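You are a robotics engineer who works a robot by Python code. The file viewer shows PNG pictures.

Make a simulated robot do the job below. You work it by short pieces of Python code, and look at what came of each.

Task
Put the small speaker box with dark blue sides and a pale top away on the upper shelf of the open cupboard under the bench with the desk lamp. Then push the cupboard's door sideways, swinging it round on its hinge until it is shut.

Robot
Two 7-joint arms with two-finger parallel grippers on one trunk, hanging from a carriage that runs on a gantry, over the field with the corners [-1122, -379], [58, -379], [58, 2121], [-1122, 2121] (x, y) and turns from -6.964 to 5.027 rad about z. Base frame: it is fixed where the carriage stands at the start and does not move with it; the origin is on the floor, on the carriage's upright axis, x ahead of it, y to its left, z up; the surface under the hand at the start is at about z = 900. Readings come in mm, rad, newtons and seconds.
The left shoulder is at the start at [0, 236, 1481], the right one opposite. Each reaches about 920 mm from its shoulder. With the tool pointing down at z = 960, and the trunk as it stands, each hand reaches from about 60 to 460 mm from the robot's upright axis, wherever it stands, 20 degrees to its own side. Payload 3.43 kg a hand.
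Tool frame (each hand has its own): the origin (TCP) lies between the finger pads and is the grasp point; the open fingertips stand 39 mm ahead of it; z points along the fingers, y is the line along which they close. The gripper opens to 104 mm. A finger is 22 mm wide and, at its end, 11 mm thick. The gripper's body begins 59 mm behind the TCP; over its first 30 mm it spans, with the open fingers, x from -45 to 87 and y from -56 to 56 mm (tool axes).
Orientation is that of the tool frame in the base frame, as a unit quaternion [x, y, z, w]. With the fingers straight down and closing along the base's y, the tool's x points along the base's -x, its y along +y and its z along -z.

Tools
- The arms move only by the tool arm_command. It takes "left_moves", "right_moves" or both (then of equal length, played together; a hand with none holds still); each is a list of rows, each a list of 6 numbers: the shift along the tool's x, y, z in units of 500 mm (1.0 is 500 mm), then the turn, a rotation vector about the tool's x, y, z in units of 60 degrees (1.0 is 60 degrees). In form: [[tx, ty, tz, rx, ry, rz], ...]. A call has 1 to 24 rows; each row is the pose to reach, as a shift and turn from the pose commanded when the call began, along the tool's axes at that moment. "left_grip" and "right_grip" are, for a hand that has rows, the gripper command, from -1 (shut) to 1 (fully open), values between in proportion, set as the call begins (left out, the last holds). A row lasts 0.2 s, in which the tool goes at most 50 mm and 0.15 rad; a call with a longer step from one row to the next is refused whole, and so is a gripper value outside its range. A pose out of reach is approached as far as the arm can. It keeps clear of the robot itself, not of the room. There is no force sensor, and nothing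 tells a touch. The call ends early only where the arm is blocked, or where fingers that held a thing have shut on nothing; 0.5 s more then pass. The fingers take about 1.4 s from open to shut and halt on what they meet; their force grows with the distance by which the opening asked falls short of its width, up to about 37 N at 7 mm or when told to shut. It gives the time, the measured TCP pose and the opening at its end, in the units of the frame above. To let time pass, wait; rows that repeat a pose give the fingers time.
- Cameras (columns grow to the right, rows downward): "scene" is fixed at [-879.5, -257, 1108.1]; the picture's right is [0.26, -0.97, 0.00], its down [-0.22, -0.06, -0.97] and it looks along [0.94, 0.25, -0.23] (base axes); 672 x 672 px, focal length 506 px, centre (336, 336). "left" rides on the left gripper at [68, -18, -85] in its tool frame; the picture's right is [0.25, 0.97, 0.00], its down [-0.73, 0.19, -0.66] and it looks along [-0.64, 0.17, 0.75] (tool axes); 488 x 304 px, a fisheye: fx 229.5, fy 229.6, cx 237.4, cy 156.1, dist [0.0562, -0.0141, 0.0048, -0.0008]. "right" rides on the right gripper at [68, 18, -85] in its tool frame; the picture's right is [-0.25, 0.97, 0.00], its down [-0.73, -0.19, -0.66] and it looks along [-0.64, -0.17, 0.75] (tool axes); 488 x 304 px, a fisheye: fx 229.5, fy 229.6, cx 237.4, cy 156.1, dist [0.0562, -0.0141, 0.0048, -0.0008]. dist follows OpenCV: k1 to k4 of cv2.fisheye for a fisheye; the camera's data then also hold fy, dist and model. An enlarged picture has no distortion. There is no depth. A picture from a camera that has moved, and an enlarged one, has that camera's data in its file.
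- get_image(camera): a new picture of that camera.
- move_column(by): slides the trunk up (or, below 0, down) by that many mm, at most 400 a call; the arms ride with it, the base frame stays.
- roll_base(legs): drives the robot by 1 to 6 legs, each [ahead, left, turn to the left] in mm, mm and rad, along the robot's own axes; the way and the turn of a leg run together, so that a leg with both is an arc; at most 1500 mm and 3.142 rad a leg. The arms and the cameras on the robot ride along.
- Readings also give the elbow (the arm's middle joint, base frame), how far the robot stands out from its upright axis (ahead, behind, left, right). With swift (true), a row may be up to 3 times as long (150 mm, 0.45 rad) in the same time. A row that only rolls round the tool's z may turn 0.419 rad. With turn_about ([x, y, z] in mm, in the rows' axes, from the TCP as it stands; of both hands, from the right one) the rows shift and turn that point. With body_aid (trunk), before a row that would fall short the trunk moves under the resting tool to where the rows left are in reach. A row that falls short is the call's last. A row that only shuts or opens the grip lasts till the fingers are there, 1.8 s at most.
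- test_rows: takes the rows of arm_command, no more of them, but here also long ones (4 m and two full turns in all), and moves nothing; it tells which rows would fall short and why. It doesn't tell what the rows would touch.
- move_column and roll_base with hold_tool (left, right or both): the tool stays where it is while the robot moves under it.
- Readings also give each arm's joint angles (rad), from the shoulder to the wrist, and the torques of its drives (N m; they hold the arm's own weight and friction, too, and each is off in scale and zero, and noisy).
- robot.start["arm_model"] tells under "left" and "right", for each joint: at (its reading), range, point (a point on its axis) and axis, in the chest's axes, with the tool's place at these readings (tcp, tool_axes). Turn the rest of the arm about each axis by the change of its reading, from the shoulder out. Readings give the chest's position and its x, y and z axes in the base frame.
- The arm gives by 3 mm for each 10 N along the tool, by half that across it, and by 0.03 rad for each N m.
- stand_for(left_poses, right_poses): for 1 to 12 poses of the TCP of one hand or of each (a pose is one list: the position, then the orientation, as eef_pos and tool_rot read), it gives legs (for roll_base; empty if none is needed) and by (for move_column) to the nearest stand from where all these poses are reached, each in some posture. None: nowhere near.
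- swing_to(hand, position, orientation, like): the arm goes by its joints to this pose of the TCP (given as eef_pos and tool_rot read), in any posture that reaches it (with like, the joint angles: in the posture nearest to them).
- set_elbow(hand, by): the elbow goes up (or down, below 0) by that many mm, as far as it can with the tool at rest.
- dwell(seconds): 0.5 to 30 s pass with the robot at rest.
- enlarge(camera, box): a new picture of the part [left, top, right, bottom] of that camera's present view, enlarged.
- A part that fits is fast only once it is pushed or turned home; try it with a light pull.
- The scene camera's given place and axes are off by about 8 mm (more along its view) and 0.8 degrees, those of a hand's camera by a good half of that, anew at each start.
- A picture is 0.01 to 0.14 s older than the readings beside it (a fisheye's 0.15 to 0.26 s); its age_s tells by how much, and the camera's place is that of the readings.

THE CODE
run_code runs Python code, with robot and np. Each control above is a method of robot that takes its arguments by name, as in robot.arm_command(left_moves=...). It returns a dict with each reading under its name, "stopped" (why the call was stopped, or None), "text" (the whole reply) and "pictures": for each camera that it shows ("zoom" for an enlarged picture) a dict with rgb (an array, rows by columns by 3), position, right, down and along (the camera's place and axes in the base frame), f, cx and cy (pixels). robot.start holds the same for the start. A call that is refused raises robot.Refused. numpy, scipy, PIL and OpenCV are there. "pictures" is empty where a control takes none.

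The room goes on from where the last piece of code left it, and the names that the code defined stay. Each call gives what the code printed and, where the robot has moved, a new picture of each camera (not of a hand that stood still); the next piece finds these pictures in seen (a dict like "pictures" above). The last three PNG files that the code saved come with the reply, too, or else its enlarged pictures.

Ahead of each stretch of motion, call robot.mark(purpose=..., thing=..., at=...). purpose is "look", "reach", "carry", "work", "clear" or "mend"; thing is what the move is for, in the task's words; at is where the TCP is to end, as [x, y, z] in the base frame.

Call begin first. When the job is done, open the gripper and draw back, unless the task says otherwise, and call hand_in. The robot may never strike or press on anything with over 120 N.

Request:
begin()

```text
The code runs in /workdir/runs/start0.
time_s: 0.0
left_eef_pos: [472.2, -58.6, 1177.1]
left_tool_rot: [0.0, 1.0, 0.0, 0.001]
left_finger_gap: 104.0
left_joint angles: [-0.557, 0.403, 0.41, 1.244, 1.852, 2.855, 2.409]
left_joint torques: [1.92, 18.52, 12.46, 11.65, 0.22, 0.08, -0.14]
left_elbow: [175.5, 127.7, 1245.2]
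right_eef_pos: [355.5, -447.3, 1166.6]
right_tool_rot: [0.0, 1.0, 0.0, -0.001]
right_finger_gap: 104.1
right_joint angles: [0.538, -0.45, 1.164, 1.346, 1.847, 2.861, 1.309]
right_joint torques: [-1.12, 9.15, 14.21, 7.54, 0.06, 0.15, -0.45]
right_elbow: [56.9, -270.3, 1237.7]
trunk travel left (down, up): [-494.0, 146.0]
robot x, y, heading: [2.7, 2.6, 0.001]
stands out: [536.0, 150.0, 334.0, 514.0]
chest position: [0.1, 0.0, 1480.2]
chest axes: [[1.0, 0.0, 0.0], [0.0, 1.0, 0.0], [0.0, 0.0, 1.0]]
at 0 s; pictures: scene, right, left
```

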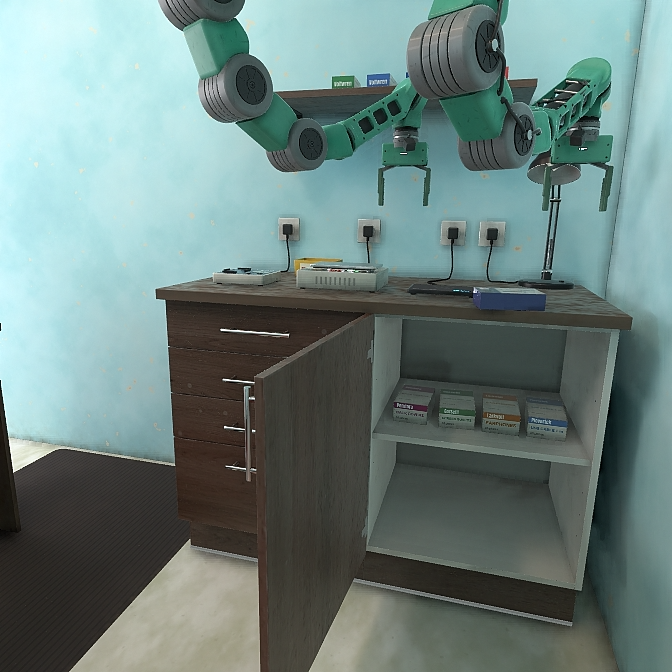

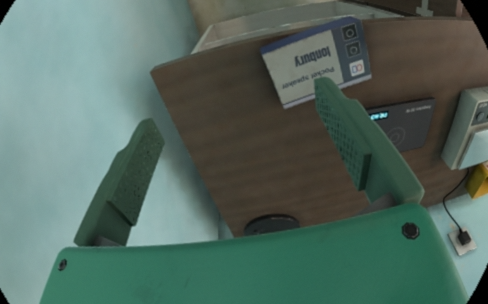

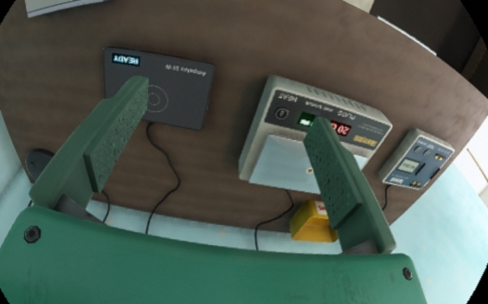

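```python
import json
from PIL import Image
s=robot.start
for k,v in s.items():
    if k not in('pictures','text'): print(k,v)
for c,p in s['pictures'].items():
    print(c,{k:v for k,v in p.items() if k!='rgb'})
z1=robot.enlarge(camera='scene',box=[350,290,650,590])
z2=robot.enlarge(camera='scene',box=[440,240,570,370])
z3=robot.enlarge(camera='right',box=[240,0,400,130])
for z in (z1,z2,z3):
    p=z['pictures']['zoom'];print(p['rgb'].shape,{k:v for k,v in p.items() if k!='rgb'})
```

```text
stopped None
time_s 0.0
left_eef_pos [472.2, -58.6, 1177.1]
left_tool_rot [0.0, 1.0, 0.0, 0.001]
left_finger_gap 104.0
left_joint angles [-0.557, 0.403, 0.41, 1.244, 1.852, 2.855, 2.409]
left_joint torques [1.92, 18.52, 12.46, 11.65, 0.22, 0.08, -0.14]
left_elbow [175.5, 127.7, 1245.2]
right_eef_pos [355.5, -447.3, 1166.6]
right_tool_rot [0.0, 1.0, 0.0, -0.001]
right_finger_gap 104.1
right_joint angles [0.538, -0.45, 1.164, 1.346, 1.847, 2.861, 1.309]
right_joint torques [-1.12, 9.15, 14.21, 7.54, 0.06, 0.15, -0.45]
right_elbow [56.9, -270.3, 1237.7]
trunk travel left (down, up) [-494.0, 146.0]
robot x, y, heading [2.7, 2.6, 0.001]
stands out [536.0, 150.0, 334.0, 514.0]
chest position [0.1, 0.0, 1480.2]
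chest axes [[1.0, 0.0, 0.0], [0.0, 1.0, 0.0], [0.0, 0.0, 1.0]]
arm_model {'left': {'at': [-0.55728, 0.40317, 0.41085, 1.24529, 1.85179, 2.85536, 2.40908], 'range': [[-1.8675, 1.8675], [-1.15192, 2.16421], [-0.45379, 1.65806], [0.03491, 2.56563], [-2.86234, 2.86234], [-2.86234, 2.86234], [-3.00197, 3.00197]], 'point': [[0.0, 235.9, 102.8], [0.0, 235.9, 0.0], [53.8, 202.4, -148.7], [175.5, 126.5, -232.4], [280.7, 60.9, -209.0], [472.7, -58.7, -88.8], [472.6, -58.7, -158.8]], 'axis': [[0.0, 0.0, 1.0], [-0.5289, -0.8487, 0.0], [-0.5289, -0.8487, 0.0], [-0.5289, -0.8487, 0.0], [-0.7494, 0.4671, -0.4693], [-0.5792, 0.6439, 0.4999], [0.0001, 0.0004, 1.0]], 'slides': [False, False, False, False, False, False, False], 'tcp': [472.6, -58.8, -303.3], 'tool_axes': [[-1.0, -0.0003, 0.0001], [-0.0003, 1.0, -0.0004], [-0.0001, -0.0004, -1.0]]}, 'right': {'at': [0.53809, -0.45082, 1.16501, 1.34652, 1.84726, 2.86007, 1.30917], 'range': [[-1.8675, 1.8675], [-1.15192, 2.16421], [-0.45379, 1.65806], [0.03491, 2.56563], [-2.86234, 2.86234], [-2.86234, 2.86234], [-3.00197, 3.00197]], 'point': [[0.0, -235.9, 102.8], [0.0, -235.9, 0.0], [-60.5, -199.8, -145.5], [54.8, -268.6, -243.1], [161.3, -332.2, -219.5], [355.3, -448.0, -99.1], [355.3, -448.0, -169.1]], 'axis': [[0.0, 0.0, -1.0], [-0.5125, -0.8587, 0.0], [-0.5125, -0.8587, 0.0], [-0.5125, -0.8587, 0.0], [0.7577, -0.4522, 0.4705], [0.8367, -0.2241, -0.4998], [0.0005, 0.0, -1.0]], 'slides': [False, False, False, False, False, False, False], 'tcp': [355.4, -448.0, -313.5], 'tool_axes': [[-1.0, 0.0002, -0.0005], [0.0002, 1.0, 0.0], [0.0005, 0.0, -1.0]]}}
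scene {'position': array([-879.5, -257. , 1108.1]), 'right': array([ 0.2606, -0.9655,  0.    ]), 'down': array([-0.2203, -0.0595, -0.9736]), 'along': array([ 0.94  ,  0.2537, -0.2282]), 'f': 506.5, 'cx': 336.0, 'cy': 336.0, 'age_s': 0.031}
right {'position': array([ 286.9, -429.2, 1251.2]), 'right': array([ 0.2526,  0.9676, -0.    ]), 'down': array([ 0.7288, -0.1902,  0.6579]), 'along': array([ 0.6365, -0.1661, -0.7531]), 'f': 229.5, 'cx': 237.4, 'cy': 156.1, 'fy': 229.6, 'dist': array([ 0.0562, -0.0141,  0.0048, -0.0008]), 'model': 'fisheye', 'age_s': 0.231}
left {'position': array([ 405.3,  -76.1, 1261.9]), 'right': array([-2.525e-01,  9.676e-01, -6.000e-04]), 'down': array([0.7296, 0.1908, 0.6568]), 'along': array([ 0.6356,  0.1655, -0.7541]), 'f': 229.5, 'cx': 237.4, 'cy': 156.1, 'fy': 229.6, 'dist': array([ 0.0562, -0.0141,  0.0048, -0.0008]), 'model': 'fisheye', 'age_s': 0.238}
(672, 672, 3) {'position': array([-879.5, -257. , 1108.1]), 'right': array([ 0.2606, -0.9655,  0.    ]), 'down': array([-0.2203, -0.0595, -0.9736]), 'along': array([ 0.94  ,  0.2537, -0.2282]), 'f': 1134.6, 'cx': -31.4, 'cy': 103.0, 'age_s': 0.031}
(672, 672, 3) {'position': array([-879.5, -257. , 1108.1]), 'right': array([ 0.2606, -0.9655,  0.    ]), 'down': array([-0.2203, -0.0595, -0.9736]), 'along': array([ 0.94  ,  0.2537, -0.2282]), 'f': 2618.3, 'cx': -537.6, 'cy': 496.2, 'age_s': 0.031}
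(488, 488, 3) {'position': array([ 286.9, -429.2, 1251.2]), 'right': array([ 0.2526,  0.9676, -0.    ]), 'down': array([ 0.7288, -0.1902,  0.6579]), 'along': array([ 0.6365, -0.1661, -0.7531]), 'f': 496.7, 'cx': -5.9, 'cy': 509.1, 'age_s': 0.231}
at 0 s; pictures: 002_zoom.png, 003_zoom.png, 004_zoom.png
```

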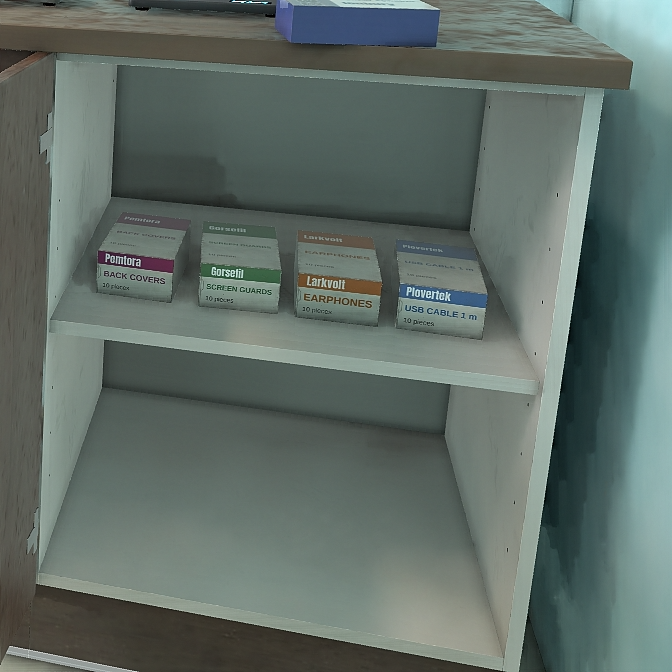

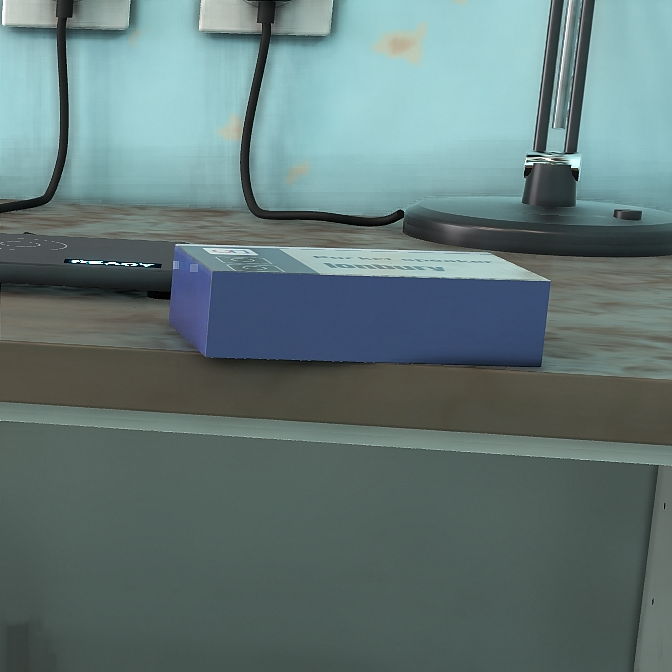

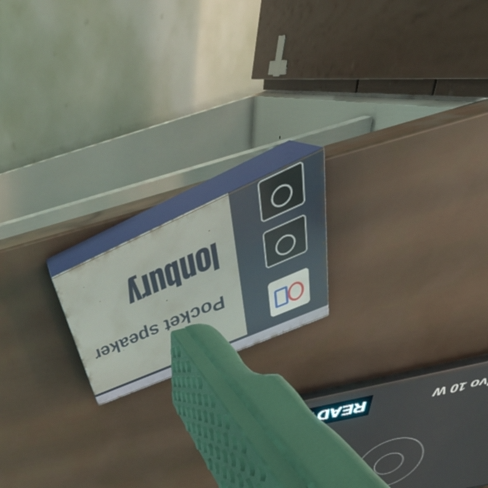

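```python
import cv2
from scipy.spatial.transform import Rotation as R
np.set_printoptions(precision=1,suppress=True)
def ray(p,u,v):
    if p.get('model')=='fisheye':
        K=np.array([[p['f'],0,p['cx']],[0,p['fy'],p['cy']],[0,0,1.]])
        x,y=cv2.fisheye.undistortPoints(np.array([[[u,v]]],float),K,np.array(p['dist'],float))[0,0]
    else:
        x=(u-p['cx'])/p['f'];y=(v-p['cy'])/p['f']
    d=np.array(p['right'])*x+np.array(p['down'])*y+np.array(p['along'])
    return np.array(p['position'],float),d/np.linalg.norm(d)
def onpl(p,u,v,ax,val):
    o,d=ray(p,u,v);return o+d*(val-o[ax])/d[ax]
def tri(*rs):
    A=np.zeros((3,3));b=np.zeros(3)
    for o,d in rs:
        M=np.eye(3)-np.outer(d,d);A+=M;b+=M@o
    X=np.linalg.solve(A,b)
    return X,[round(float(np.linalg.norm(np.cross(X-o,d))),1) for o,d in rs]
def proj(p,X):
    q=np.array(X,float)-p['position'];c=np.array([q@p['right'],q@p['down'],q@p['along']])
    if p.get('model')=='fisheye':
        r=np.hypot(c[0],c[1]);th=np.arctan2(r,c[2]);k=p['dist']
        td=th*(1+k[0]*th**2+k[1]*th**4+k[2]*th**6+k[3]*th**8)
        return np.array([p['cx']+p['f']*td*c[0]/r,p['cy']+p['fy']*td*c[1]/r])
    return np.array([p['cx']+p['f']*c[0]/c[2],p['cy']+p['f']*c[1]/c[2]])
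Z1,Z2,Z3=[z['pictures']['zoom'] for z in (z1,z2,z3)]
S0=s['pictures']['scene'];R0=s['pictures']['right'];L0=s['pictures']['left']
for n,a,b in [('top front left',(213,271),(324,147)),('top front right',(550,281),(53,277)),('top back left',(175,244),(329,315)),('top back right',(491,253),(100,405)),('bot front left',(206,357),(291,141)),('bot front right',(542,366),(47,259))]:
    print(n,tri(ray(Z2,*a),ray(Z3,*b)))
print('bench corner',tri(ray(Z1,632,60),ray(R0,150,70)))
za=robot.enlarge(camera='right',box=[130,0,330,130])
zb=robot.enlarge(camera='scene',box=[200,280,420,500])
zc=robot.enlarge(camera='scene',box=[200,452,420,672])
```

```text
top front left (array([ 355.9, -275.8,  936.9]), [3.1, 3.1])
top front right (array([ 384.1, -421.8,  932.9]), [3.9, 3.9])
top back left (array([ 448.2, -258.5,  936.9]), [3.3, 3.3])
top back right (array([ 477.7, -405.5,  933.1]), [4.9, 4.9])
bot front left (array([ 357. , -274.9,  896.9]), [3.4, 3.4])
bot front right (array([ 384. , -422.1,  893.8]), [3.7, 3.7])
bench corner (array([ 369.5, -604.8,  890.2]), [2.4, 2.4])
at 0 s; pictures: 005_zoom.png, 006_zoom.png, 007_zoom.png
```

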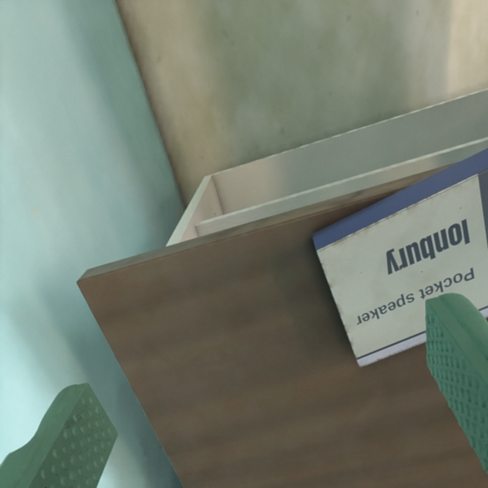

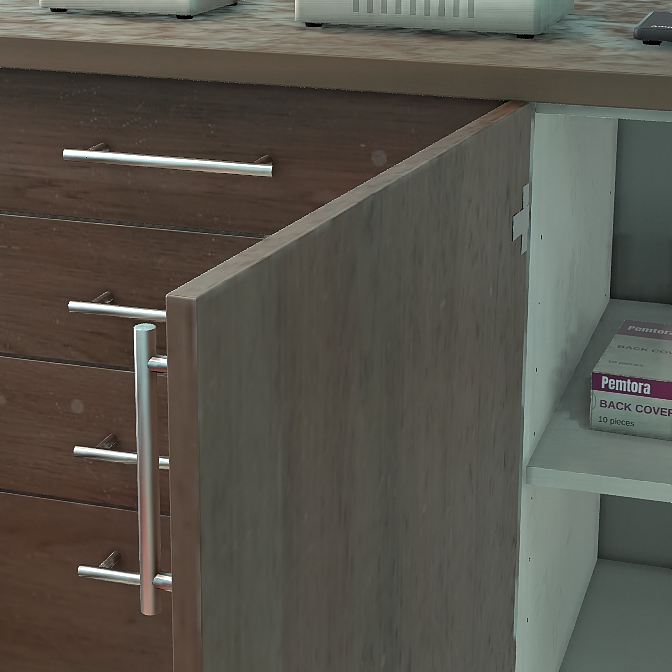

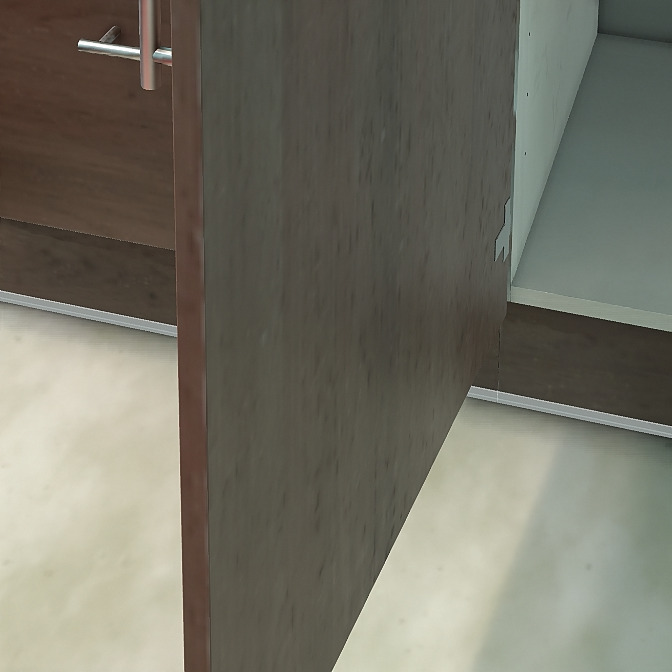

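```python
ZA,ZB,ZC=[z['pictures']['zoom'] for z in (za,zb,zc)]
print('bench corner top',tri(ray(Z1,632,60),ray(ZA,78,282)))
print('bench corner bot',tri(ray(Z1,629,89),ray(ZA,87,270)))
print('shelf right front top',tri(ray(Z1,538,381),ray(ZA,196,226)))
print('shelf left front top',tri(ray(Z1,50,320),ray(Z3,375,118)))
print('bottom left front top',tri(ray(Z1,38,572),ray(Z3,255,97)))
print('bottom right front top',tri(ray(Z1,505,657),ray(ZA,213,176)))
print('lower hinge',tri(ray(ZC,505,226),ray(Z3,278,69)))
for x in (380,390,400):
  print('x',x)
  for n,uv in [('shelf LF',(50,320)),('shelf RF',(538,381)),('shelf RF bot',(536,394)),('open TL',(57,60)),('open TR',(586,96)),('outer TR',(603,90)),('BL',(38,572)),('BR',(505,657))]:
    print(n,onpl(Z1,*uv,0,x))
print('bench edge',[onpl(S0,u,v,2,892) for u,v in [(156,289),(632,317)]])
print('bench edge R',[onpl(ZA,u,v,2,895) for u,v in [(78,282),(300,209)]],[onpl(Z3,u,v,2,895) for u,v in [(328,157),(486,110)]])
zd=robot.enlarge(camera='scene',box=[380,360,490,470])
ze=robot.enlarge(camera='scene',box=[480,370,600,490])
zf=robot.enlarge(camera='left',box=[300,0,488,150])
```

```text
bench corner top (array([ 373.4, -606. ,  889.5]), [2.3, 2.3])
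bench corner bot (array([ 373.5, -607.3,  860. ]), [1.8, 1.8])
shelf right front top (array([ 436.1, -574.5,  504.2]), [0.0, 0.0])
shelf left front top (array([435.6,  -8.5, 513.7]), [0.3, 0.3])
bottom left front top (array([426.3,  -3.4, 154.5]), [3.4, 3.4])
bottom right front top (array([ 426.9, -575.3,  146.3]), [1.4, 1.4])
lower hinge (array([389.3,  -5.6, 243.3]), [4.2, 4.2])
x 380
shelf LF [380.  -19.2 538.6]
shelf RF [ 380.  -561.   529.9]
shelf RF bot [ 380.  -560.6  514.4]
open TL [380.  -22.  859.4]
open TR [ 380.  -572.5  849.7]
outer TR [ 380.  -587.4  856.9]
BL [380.   -9.4 189.7]
BR [ 380.  -562.5  180.8]
x 390
shelf LF [390.  -17.3 534.1]
shelf RF [ 390.  -563.4  525.4]
shelf RF bot [ 390.  -563.   509.7]
open TL [390.  -20.1 857.4]
open TR [ 390.  -575.   847.7]
outer TR [ 390.  -590.   854.9]
BL [390.   -7.4 182.4]
BR [ 390.  -564.9  173.4]
x 400
shelf LF [400.  -15.4 529.6]
shelf RF [ 400.  -565.8  520.8]
shelf RF bot [ 400.  -565.4  505. ]
open TL [400.  -18.3 855.4]
open TR [ 400.  -577.5  845.6]
outer TR [ 400.  -592.6  852.9]
BL [400.   -5.4 175.1]
BR [ 400.  -567.4  166.1]
bench edge [array([480.9, 687.2, 892. ]), array([ 361.3, -604.6,  892. ])]
bench edge R [array([ 372.3, -600.9,  895. ]), array([ 366.2, -424.1,  895. ])] [array([ 371.5, -248.3,  895. ]), array([ 370.6, -166.6,  895. ])]
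at 0 s; pictures: 008_zoom.png, 009_zoom.png, 010_zoom.png
```

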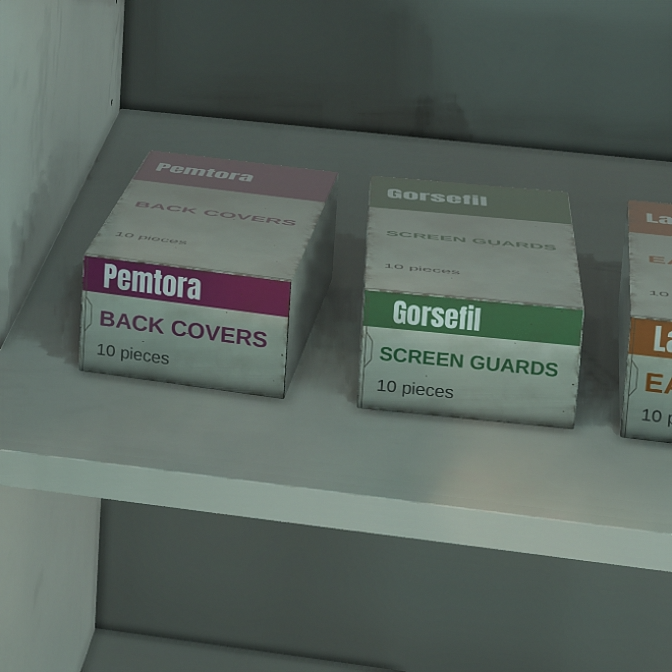

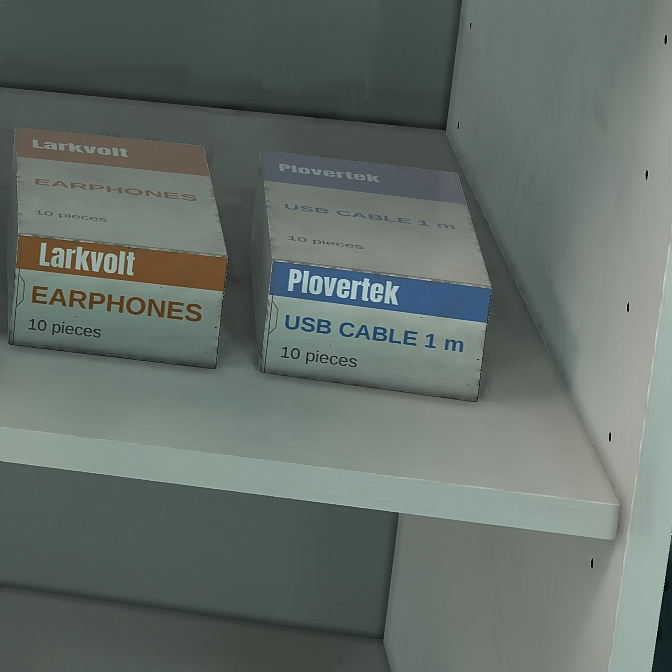

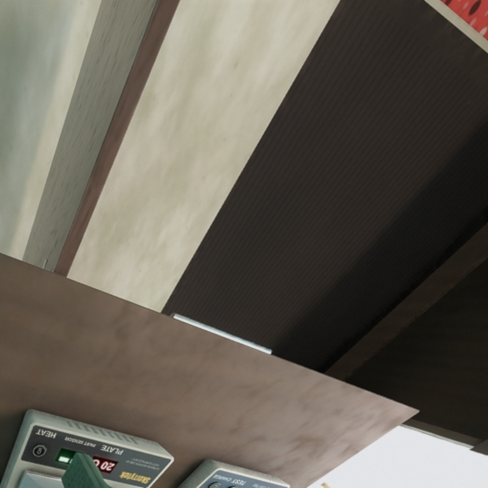

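```python
ZD,ZE,ZF=[z['pictures']['zoom'] for z in (zd,ze,zf)]
ZG=robot.enlarge(camera='scene',box=[350,110,462,222])['pictures']['zoom']
ZH=robot.enlarge(camera='scene',box=[520,110,632,222])['pictures']['zoom']
ZI=robot.enlarge(camera='scene',box=[140,220,310,390])['pictures']['zoom']
for h,Z in (('left',ZG),('right',ZH)):
    P=np.array(s[h+'_eef_pos'])
    for dy in (57.5,-57.5):
        print(h,dy,proj(Z,P+[0,dy,-39]))
```

```text
left 57.5 [156.6 573.2]
left -57.5 [421.7 571.7]
right 57.5 [114.2 589.6]
right -57.5 [455.3 588.1]
at 0 s; pictures: 011_zoom.png, 012_zoom.png, 013_zoom.png
```

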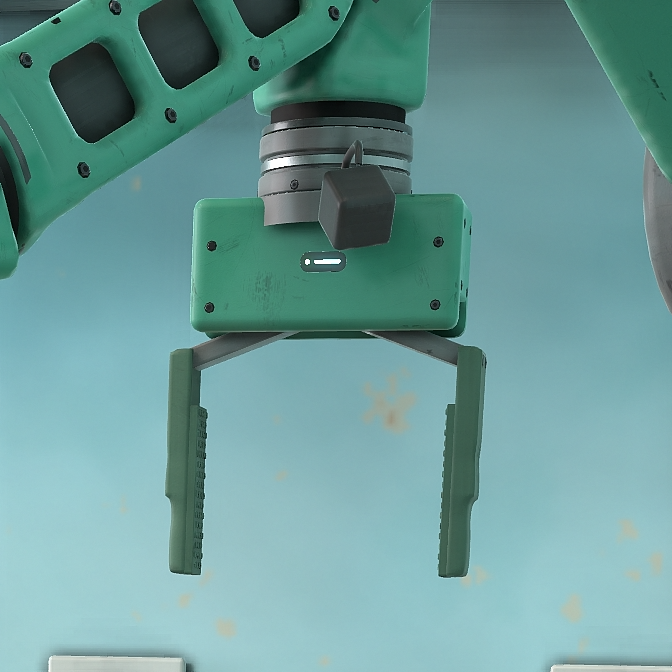

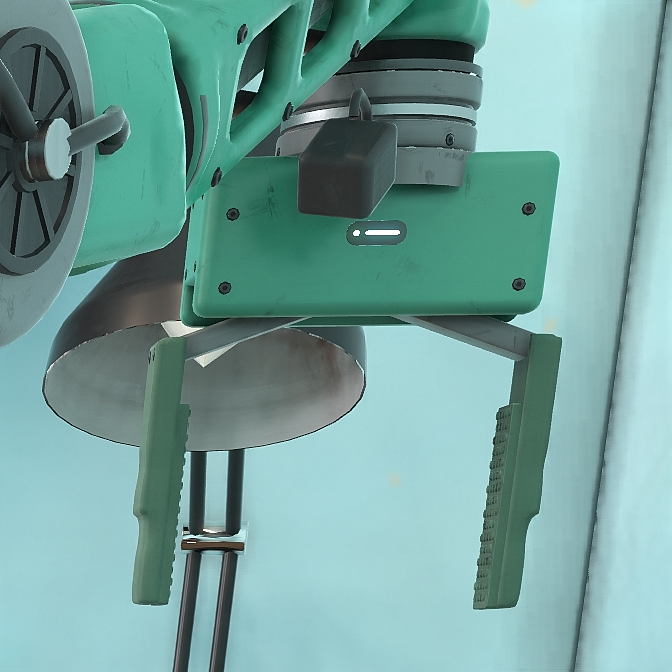

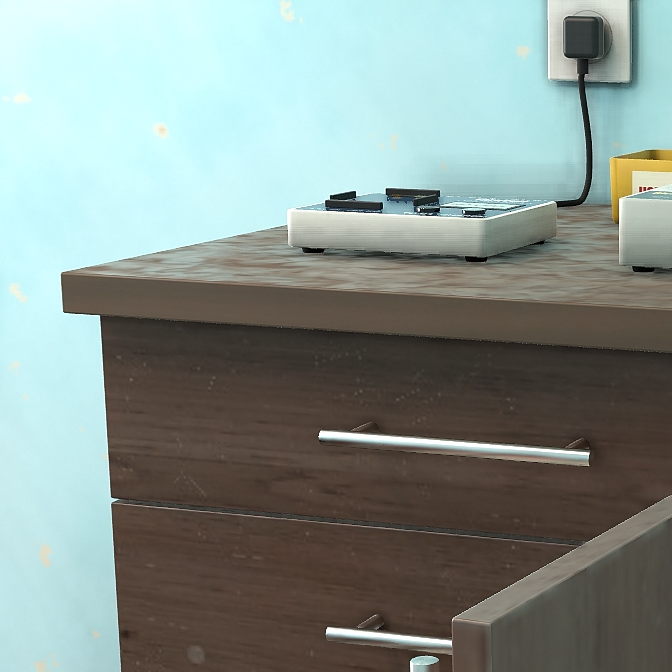

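```python
from scipy.optimize import least_squares
def corr(p,d):
    q=dict(p);M=np.array([p['right'],p['down'],p['along']]).T
    U,_,Vt=np.linalg.svd(M);M=U@Vt
    M2=M@R.from_rotvec(d[3:]).as_matrix()
    q['position']=np.array(p['position'])+M@d[:3];q['right'],q['down'],q['along']=M2.T
    return q
G0=dict(bx=371,bz=900,byr=-605,byl=620,bt=30,cx=410,yl=0,yr=-570,sx=430,sz=510,fz=150,kx=900,tz=850,ox=416,oy=-340,oa=0.19,ol=149,ow=95,oh=40)
names=list(G0)
def boxpt(g,i,j,k):
    c,s_=np.cos(g['oa']),np.sin(g['oa']);a=i*g['ow']/2;b=j*g['ol']/2
    return [g['ox']+c*a-s_*b,g['oy']+s_*a+c*b,g['bz']+k*g['oh']]
LP=np.array(s['left_eef_pos']);RP=np.array(s['right_eef_pos'])
OBS=[]
def ob(cam,p,uv,f,sig=1.5): OBS.append((cam,p,np.array(uv,float),f,sig))
ob('s',ZG,(185,574),lambda g:LP+[0,57.5,-39],3);ob('s',ZG,(453,576),lambda g:LP+[0,-57.5,-39],3)
ob('s',ZH,(150,604),lambda g:RP+[0,57.5,-39],3);ob('s',ZH,(495,608),lambda g:RP+[0,-57.5,-39],3)
for ijk,a,b in [((-1,1,1),(213,271),(324,147)),((-1,-1,1),(550,281),(53,277)),((1,1,1),(175,244),(329,315)),((1,-1,1),(491,253),(100,405)),((-1,1,0),(206,357),(291,141)),((-1,-1,0),(542,366),(47,259))]:
    ob('s',Z2,a,lambda g,ijk=ijk:boxpt(g,*ijk),2);ob('r',Z3,b,lambda g,ijk=ijk:boxpt(g,*ijk))
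f=lambda g:[g['bx'],g['byr'],g['bz']];ob('s',Z1,(632,60),f);ob('r',ZA,(78,282),f)
f=lambda g:[g['bx'],g['byr'],g['bz']-g['bt']];ob('s',Z1,(629,89),f);ob('r',ZA,(87,270),f)
f=lambda g:[g['bx'],g['byl'],g['bz']];ob('s',ZI,(61,273),f,2);ob('l',ZF,(419,410),f)
f=lambda g:[g['bx'],g['byl'],g['bz']-g['bt']];ob('s',ZI,(63,312),f,2)
f=lambda g:[g['sx'],g['yr'],g['sz']];ob('s',ZE,(617,504),f,3);ob('r',ZA,(196,226),f)
f=lambda g:[g['sx'],g['yl'],g['sz']];ob('s',ZB,(527,466),f,2);ob('r',Z3,(375,118),f,2)
f=lambda g:[g['cx'],g['yl'],g['fz']];ob('s',ZC,(511,287),f,2);ob('r',Z3,(255,97),f,2)
f=lambda g:[g['cx'],g['yr'],g['fz']];ob('s',Z1,(505,657),f);ob('r',ZA,(213,176),f)
ob('s',Z1,(57,60),lambda g:[g['cx'],g['yl'],g['tz']]);ob('s',Z1,(586,96),lambda g:[g['cx'],g['yr'],g['tz']])
ob('s',ZD,(120,109),lambda g:[g['kx'],g['yl'],g['sz']],3);ob('s',ZE,(446,129),lambda g:[g['kx'],g['yr'],g['sz']],3)
ob('s',ZD,(95,628),lambda g:[g['kx'],g['yl'],g['fz']],3);ob('s',ZE,(384,640),lambda g:[g['kx'],g['yr'],g['fz']],3)
LINES=[('r',ZA,(300,209)),('r',Z3,(328,159)),('r',Z3,(486,110)),('l',ZF,(0,253)),('l',ZF,(163,314))]
def unpack(x):
    return {'s':x[:6],'r':x[6:12],'l':x[12:18]},dict(zip(names,x[18:]))
def res(x):
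    D,g=unpack(x);r=[]
    for c,p,uv,f,sig in OBS: r+=list((proj(corr(p,D[c]),f(g))-uv)/sig)
    for c,p,uv in LINES: r.append((onpl(corr(p,D[c]),*uv,2,g['bz'])[0]-g['bx'])/2)
    r+=list(D['s'][:3]/[6,6,10])+list(D['s'][3:]/0.012)
    for c in 'rl': r+=list(D[c][:3]/3.5)+list(D[c][3:]/0.007)
    r.append((g['bz']-900)/4)
    return np.array(r)
sol=least_squares(res,np.r_[np.zeros(18),[G0[n] for n in names]],x_scale='jac',loss='soft_l1')
D,g=unpack(sol.x);sd=np.sqrt(np.diag(np.linalg.inv(sol.jac.T@sol.jac)))
print({n:(round(float(g[n]),3),round(float(e),1)) for n,e in zip(names,sd[18:])})
for c in D: print(c,D[c][:3],np.degrees(D[c][3:]))
print(res(sol.x))
for n,Z,uv in [('P L',ZD,(80,370)),('P R',ZD,(284,398)),('G L',ZD,(358,407)),('G R',ZD,(574,428)),('L L',ZE,(10,344)),('L R',ZE,(217,368)),('Pl L',ZE,(262,373)),('Pl R',ZE,(477,401))]:
    print(n,onpl(corr(Z,D['s']),*uv,2,g['sz']))
for uv in [(167,294),(196,298),(511,101),(531,103)]:
    print('door top',onpl(corr(ZB,D['s']),*uv,2,g['bz']-33))
for uv in [(55,273),(67,277),(160,0),(180,0)]:
    print('door top L',onpl(corr(ZF,D['l']),*uv,2,g['bz']-33))
```

```text
{'bx': (369.71, 3.5), 'bz': (900.202, 1.2), 'byr': (-597.023, 1.7), 'byl': (620.327, 3.9), 'bt': (28.449, 1.3), 'cx': (417.928, 7.5), 'yl': (-6.445, 2.1), 'yr': (-569.594, 2.4), 'sx': (431.285, 6.1), 'sz': (518.751, 3.7), 'fz': (166.936, 6.3), 'kx': (957.098, 10.8), 'tz': (852.06, 2.2), 'ox': (415.34, 3.7), 'oy': (-333.616, 0.8), 'oa': (0.179, 0.0), 'ol': (149.148, 0.9), 'ow': (94.081, 1.1), 'oh': (39.13, 0.7)}
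s [-6.   0.9  6.2] [ 0.  -0.  -0.9]
r [ 2.4  2.1 -2.4] [0.3 0.  0. ]
l [ 0.8  0.4 -1.4] [0.  0.1 0.2]
[ 0.  -0.3 -0.4 -0.1  0.2  0.  -0.2 -0.  -0.   0.4  0.7  0.2  0.5  0.
 -0.2  0.1  0.7  0.2  0.   0.1 -0.6 -0.1 -0.4 -0.1  0.  -0.2 -0.2 -0.4
 -0.3  0.3  0.3  0.2  0.6  0.2 -0.5 -0.2 -0.2 -0.5  0.7 -0.4 -0.1 -0.1
  0.1  0.2  0.2  0.   1.7  0.1 -0.2  0.8 -0.4  0.1 -0.3 -0.1  0.4 -0.6
  0.  -0.4 -0.8  0.4 -0.  -0.3 -0.3  0.3 -1.4 -0.4 -0.  -0.2  0.1  0.2
  0.3  0.2  0.  -0.2 -2.8  0.5 -0.5  0.2  0.  -1.   0.1  0.6  0.  -0.
 -1.3  0.7  0.6 -0.7  0.9  0.   0.1  0.2  0.1 -0.4  0.   0.4  0.6  0.1]
P L [535.4 -48.8 518.8]
P R [ 530.6 -148.   518.8]
G L [ 530.3 -182.8  518.8]
G R [ 535.8 -282.2  518.8]
L L [ 532.5 -303.8  518.8]
L R [ 533.1 -403.6  518.8]
Pl L [ 533.5 -424.9  518.8]
Pl R [ 530.2 -523.7  518.8]
door top [-192.3   63.   867.2]
door top [-193.9   46.6  867.2]
door top [386.5   8.8 867.2]
door top [383.3  -9.  867.2]
door top L [366.3  -4.8 867.2]
door top L [365.9  11.3 867.2]
door top L [200.2  10.1 867.2]
door top L [196.2  25.5 867.2]
at 0 s; pictures: none, as the robot has not moved
```

```python
ZJ=robot.enlarge(camera='scene',box=[510,40,630,160])['pictures']['zoom']
ZK=robot.enlarge(camera='scene',box=[250,40,450,240])['pictures']['zoom']
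ZL=robot.enlarge(camera='scene',box=[540,290,652,402])['pictures']['zoom']
AM=s['arm_model']
def fk(h,q,chest=(0,0,1480.2),yaw=0):
    m=AM[h];Rm=np.eye(3);t=np.zeros(3);pts=[]
    for i in range(7):
        p=np.array(m['point'][i]);a=np.array(m['axis'][i]);a=a/np.linalg.norm(a)
        pts.append(Rm@p+t)
        Ri=R.from_rotvec(a*(q[i]-m['at'][i])).as_matrix()
        t=t+Rm@(p-Ri@p);Rm=Rm@Ri
    Y=R.from_euler('z',yaw).as_matrix()
    return Y@(Rm@np.array(m['tcp'])+t)+chest,Y@Rm@np.array(m['tool_axes']).T,np.array(pts)@Y.T+chest
def ik(h,P,Rt,q0,chest=(0,0,1480.2),yaw=0):
    lo,hi=np.array(AM[h]['range']).T;q0=np.clip(q0,lo+1e-4,hi-1e-4)
    def f(q):
        p,r,_=fk(h,q,chest,yaw)
        return np.r_[p-P,300*R.from_matrix(r@Rt.T).as_rotvec(),0.5*(q-q0)]
    o=least_squares(f,q0,bounds=(lo,hi));return o.x,np.linalg.norm(o.fun[:6])
def Rdown(az):
    a=np.radians(az);x=np.array([np.cos(a),np.sin(a),0]);z=np.array([0,0,-1.]);return np.array([x,np.cross(z,x),z]).T
for dz in (144.5,214.5,240,260,280): print(dz,proj(corr(ZJ,D['s']),RP+[0,0,dz]))
np.set_printoptions(precision=2,suppress=True)
q0=np.array(s['right_joint angles'])
for az in (90,270):
    q=q0
    for P,a,cz in [((415,-334,1020),az+10.3,1480),((415,-334,944),az+10.3,1480),((280,-250,970),az,1480),((280,-165,576),az,987),((481,-165,564),az,987)]:
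        q,e=ik('right',np.array(P),Rdown(a),q,(0,0,cz));print(az,P,q,round(e,1),fk('right',q,(0,0,cz))[2][3])
print('wall',onpl(corr(S0,D['s']),600,598,2,0),onpl(corr(S0,D['s']),621,670,2,0),'other bench',onpl(corr(S0,D['s']),20,530,2,0))
```

```text
144.5 [414.8 451.9]
214.5 [438.9 248.4]
240 [447.9 172.7]
260 [455.  112.7]
280 [462.2  52.2]
90 (415, -334, 1020) [ 0.25  0.24 -0.23  1.93  1.9   2.8   3.  ] 45.8 [  74.36 -255.08 1161.47]
90 (415, -334, 944) [ 0.3   0.24 -0.23  1.8   2.03  2.68  3.  ] 94.5 [  74.44 -258.64 1161.73]
90 (280, -250, 970) [ 0.27 -0.15 -0.23  2.24  1.89  2.86  3.  ] 105.6 [ -46.8  -222.96 1155.97]
90 (280, -165, 576) [ 0.16 -0.24 -0.23  2.49  1.94  2.86  3.  ] 134.7 [ -78.33 -222.98  669.11]
90 (481, -165, 564) [ 0.01  0.4  -0.23  1.81  1.83  2.86  3.  ] 146.9 [ 127.21 -236.57  685.05]
270 (415, -334, 1020) [ 0.23 -0.4   0.91  1.23  2.39  2.16  0.41] 0.0 [  47.58 -247.14 1208.74]
270 (415, -334, 944) [ 0.23 -0.33  0.76  1.14  2.53  1.91  0.54] 0.0 [  48.55 -247.37 1195.98]
270 (280, -250, 970) [ 0.05 -0.85  0.77  1.69  2.5   1.96  0.88] 0.0 [ -97.15 -231.   1208.98]
270 (280, -165, 576) [-0.25 -0.93  0.97  1.78  2.29  2.31  0.97] 0.0 [ -82.23 -256.72  730.51]
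270 (481, -165, 564) [-0.15 -0.12  0.81  1.13  2.31  2.28  0.89] 0.0 [ 110.34 -219.63  725.11]
wall [ 601.71 -688.7     0.  ] [ 340.1  -683.45    0.  ] other bench [ 379.16 1248.99    0.  ]
at 0 s; pictures: 014_zoom.png, 015_zoom.png, 016_zoom.png
```

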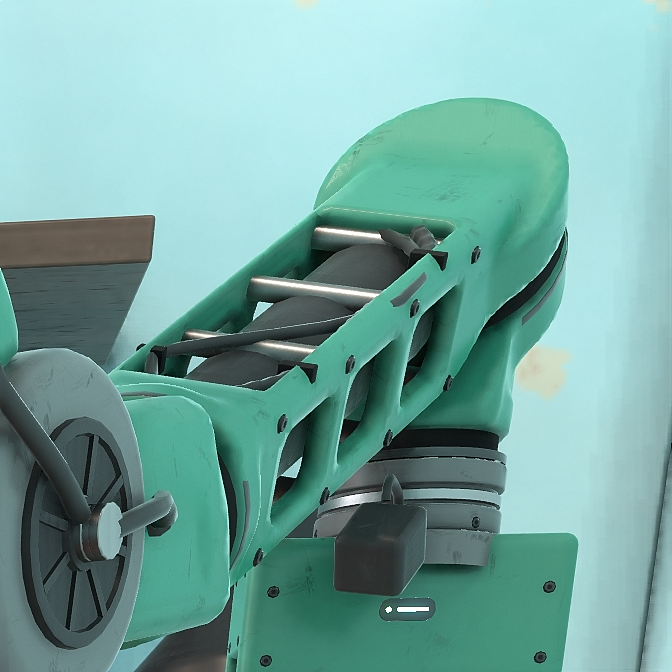

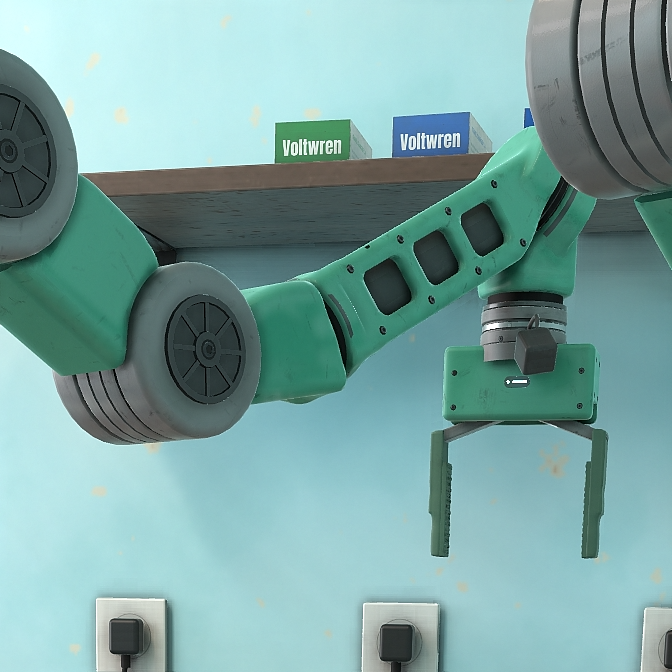

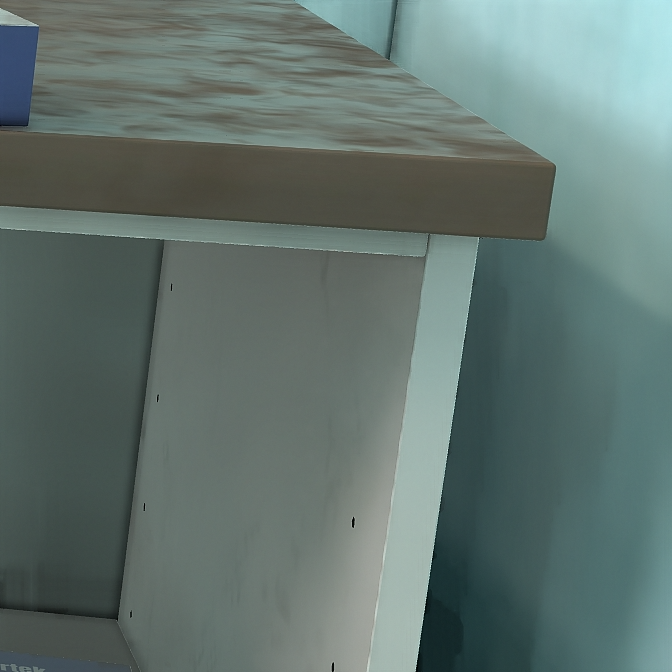

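```python
from scipy.spatial.transform import Slerp
st=s
def pose(h,r=None):
    r=r or st;return np.array(r[h+'_eef_pos'],float),R.from_quat(r[h+'_tool_rot']).as_matrix()
def rows(P0,R0_,poses):
    out=[];pp,pr=P0,R0_
    for P,Rt in poses:
        assert np.linalg.norm(P-pp)<49.9 and R.from_matrix(pr.T@Rt).magnitude()<0.149,(np.linalg.norm(P-pp),R.from_matrix(pr.T@Rt).magnitude())
        pp,pr=P,Rt
        out.append([float(v) for v in np.r_[R0_.T@(P-P0)/500,R.from_matrix(R0_.T@Rt).as_rotvec()/np.radians(60)]])
    return out
def ease(n,k=3):
    w=np.minimum(np.minimum(np.arange(1,n+1),np.arange(n,0,-1)),k).astype(float);return np.cumsum(w)/w.sum()
def slerp(A,B,t): return A@R.from_rotvec(t*R.from_matrix(A.T@B).as_rotvec()).as_matrix()
def show(r):
    for k,v in r.items():
        if k not in('pictures','text'): print(k,v)
print('charger',[onpl(corr(L0,D['l']),*uv,2,915) for uv in [(105,47),(215,66),(202,129)]])
print('lamp base',tri(ray(corr(S0,D['s']),545,282),ray(corr(R0,D['r']),272,227)))
print('red',onpl(corr(ZF,D['l']),460,20,2,0),onpl(corr(ZF,D['l']),460,20,2,900))
PL,RL=pose('left');PR,RR=pose('right')
n=24;LPs=[];RPs=[]
sh=np.array([0,235.9]);a0=np.arctan2(PL[1]-sh[1],PL[0]);r0=np.linalg.norm(PL[:2]-sh);a1=np.radians(68)
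PG=np.array([414,-333.6,1010]);RG=Rdown(280.3)
for t,t2 in zip(ease(n,3),ease(n,7)):
    a=a0+(a1-a0)*t;r_=r0+(500-r0)*min(1,2*t)
    LPs.append((np.array([r_*np.cos(a),sh[1]+r_*np.sin(a),PL[2]-45*min(1,2*t)]),R.from_euler('z',a-a0).as_matrix()@RL))
    P=PR+(PG-PR)*np.array([t2**2,t2,t2])
    RPs.append((P,slerp(RR,RG,t2)))
lm=rows(PL,RL,LPs);rm=rows(PR,RR,RPs)
print(robot.test_rows(left_moves=lm,right_moves=rm)['text'])
```

```text
charger [array([ 525.74, -261.76,  915.  ]), array([526.75, -78.19, 915.  ]), array([649.67, -77.69, 915.  ])]
lamp base (array([ 845.51, -470.54,  916.78]), [2.8, 2.8])
red [-425.14  974.79    0.  ] [165.92 226.5  900.  ]
every row is in reach
at 0 s; pictures: scene
```

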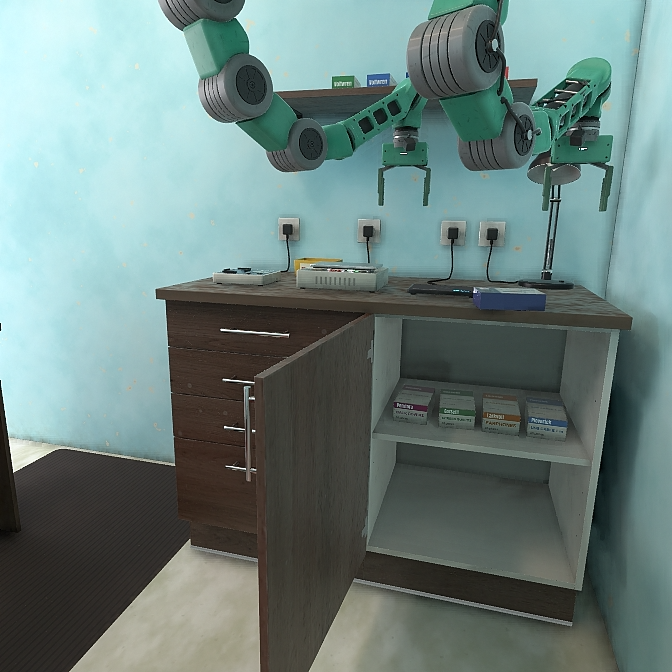

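```python
robot.mark(purpose='reach',thing='small speaker box',at=[415,-334,944])
st=robot.arm_command(left_moves=lm,right_moves=rm,right_grip=1);show(st)
```

```text
stopped None
time_s 5.7
left_eef_pos [185.6, 697.4, 1132.7]
left_tool_rot [0.765, -0.644, -0.001, 0.002]
left_finger_gap 104.0
left_joint angles [1.185, 0.171, 0.403, 1.475, 1.876, 2.824, 2.435]
left_joint torques [2.01, 14.59, 10.97, 11.55, 0.08, 0.12, -0.1]
left_elbow [57.2, 372.4, 1205.5]
right_eef_pos [415.0, -334.7, 1011.9]
right_tool_rot [0.766, -0.643, 0.002, -0.002]
right_finger_gap 104.1
right_joint angles [0.234, -0.414, 0.922, 1.201, 2.423, 2.107, 0.44]
right_joint torques [-1.08, 9.05, 13.79, 8.48, 0.05, 0.16, -0.43]
right_elbow [42.3, -245.7, 1211.3]
left joints allow a turn about the tool's z of [5.934, -0.524]
right joints allow a turn about the tool's z of [2.618, -3.491]
trunk travel left (down, up) [-494.0, 146.0]
robot x, y, heading [2.7, 2.6, 0.001]
stands out [481.0, 144.0, 761.0, 432.0]
chest position [-1.0, -0.3, 1483.1]
chest axes [[1.0, 0.0, 0.0], [0.0, 1.0, 0.0], [0.0, 0.0, 1.0]]
at 6 s; pictures: scene, right, left
```

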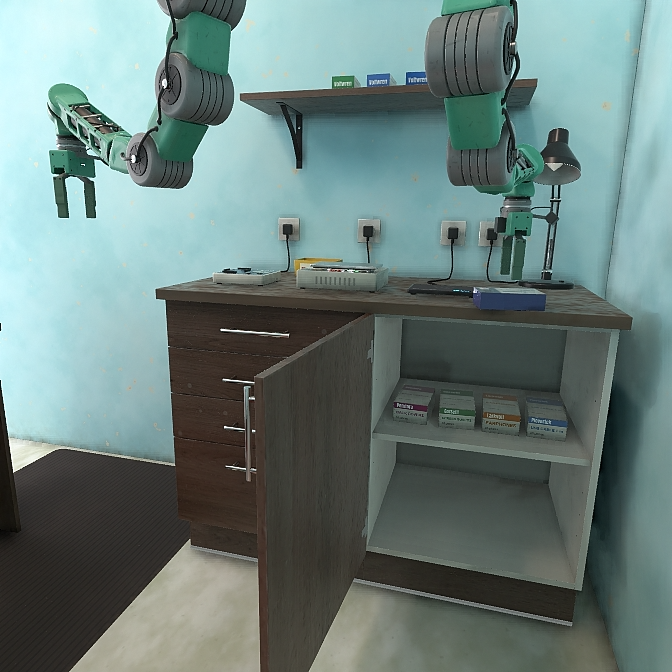

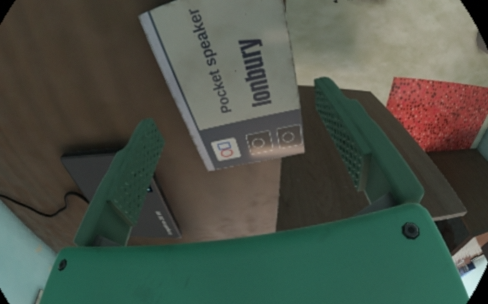

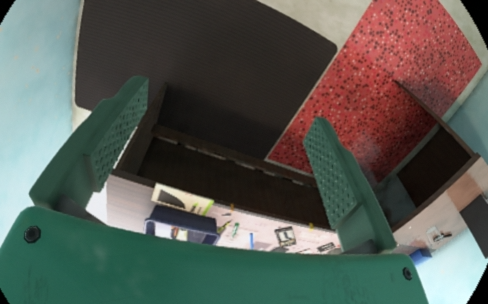

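```python
R1=seen['right'];S1=seen['scene'];L1=seen['left'];st1=st
def zoom(c,b): return robot.enlarge(camera=c,box=b)['pictures']['zoom']
ZM=zoom('right',[120,0,350,200]);ZN=zoom('scene',[455,205,567,317]);ZO=zoom('right',[260,60,480,260])
def overlay(p,cam,pts,name,sc=2):
    im=cv2.resize(np.ascontiguousarray(p['rgb']),None,fx=sc,fy=sc,interpolation=cv2.INTER_CUBIC)
    for X in pts:
        u=proj(corr(p,D[cam]),X)*sc;cv2.circle(im,(int(round(u[0])),int(round(u[1]))),3,(255,0,0),1)
    Image.fromarray(im).save(name)
PR,RR=pose('right')
tips=[PR+RR@[a,b,39] for a in (-11,11) for b in (-52,52)]
bp=[boxpt(g,i,j,1) for i in (-1,1) for j in (-1,0,1)]
overlay(ZM,'r',tips+bp,'a.png');overlay(ZN,'s',tips+bp,'b.png',1)
overlay(ZO,'r',[[g['bx'],y,g['bz']] for y in range(-250,100,30)],'c.png')
```

```text
at 6 s; pictures: a.png, b.png, c.png
```

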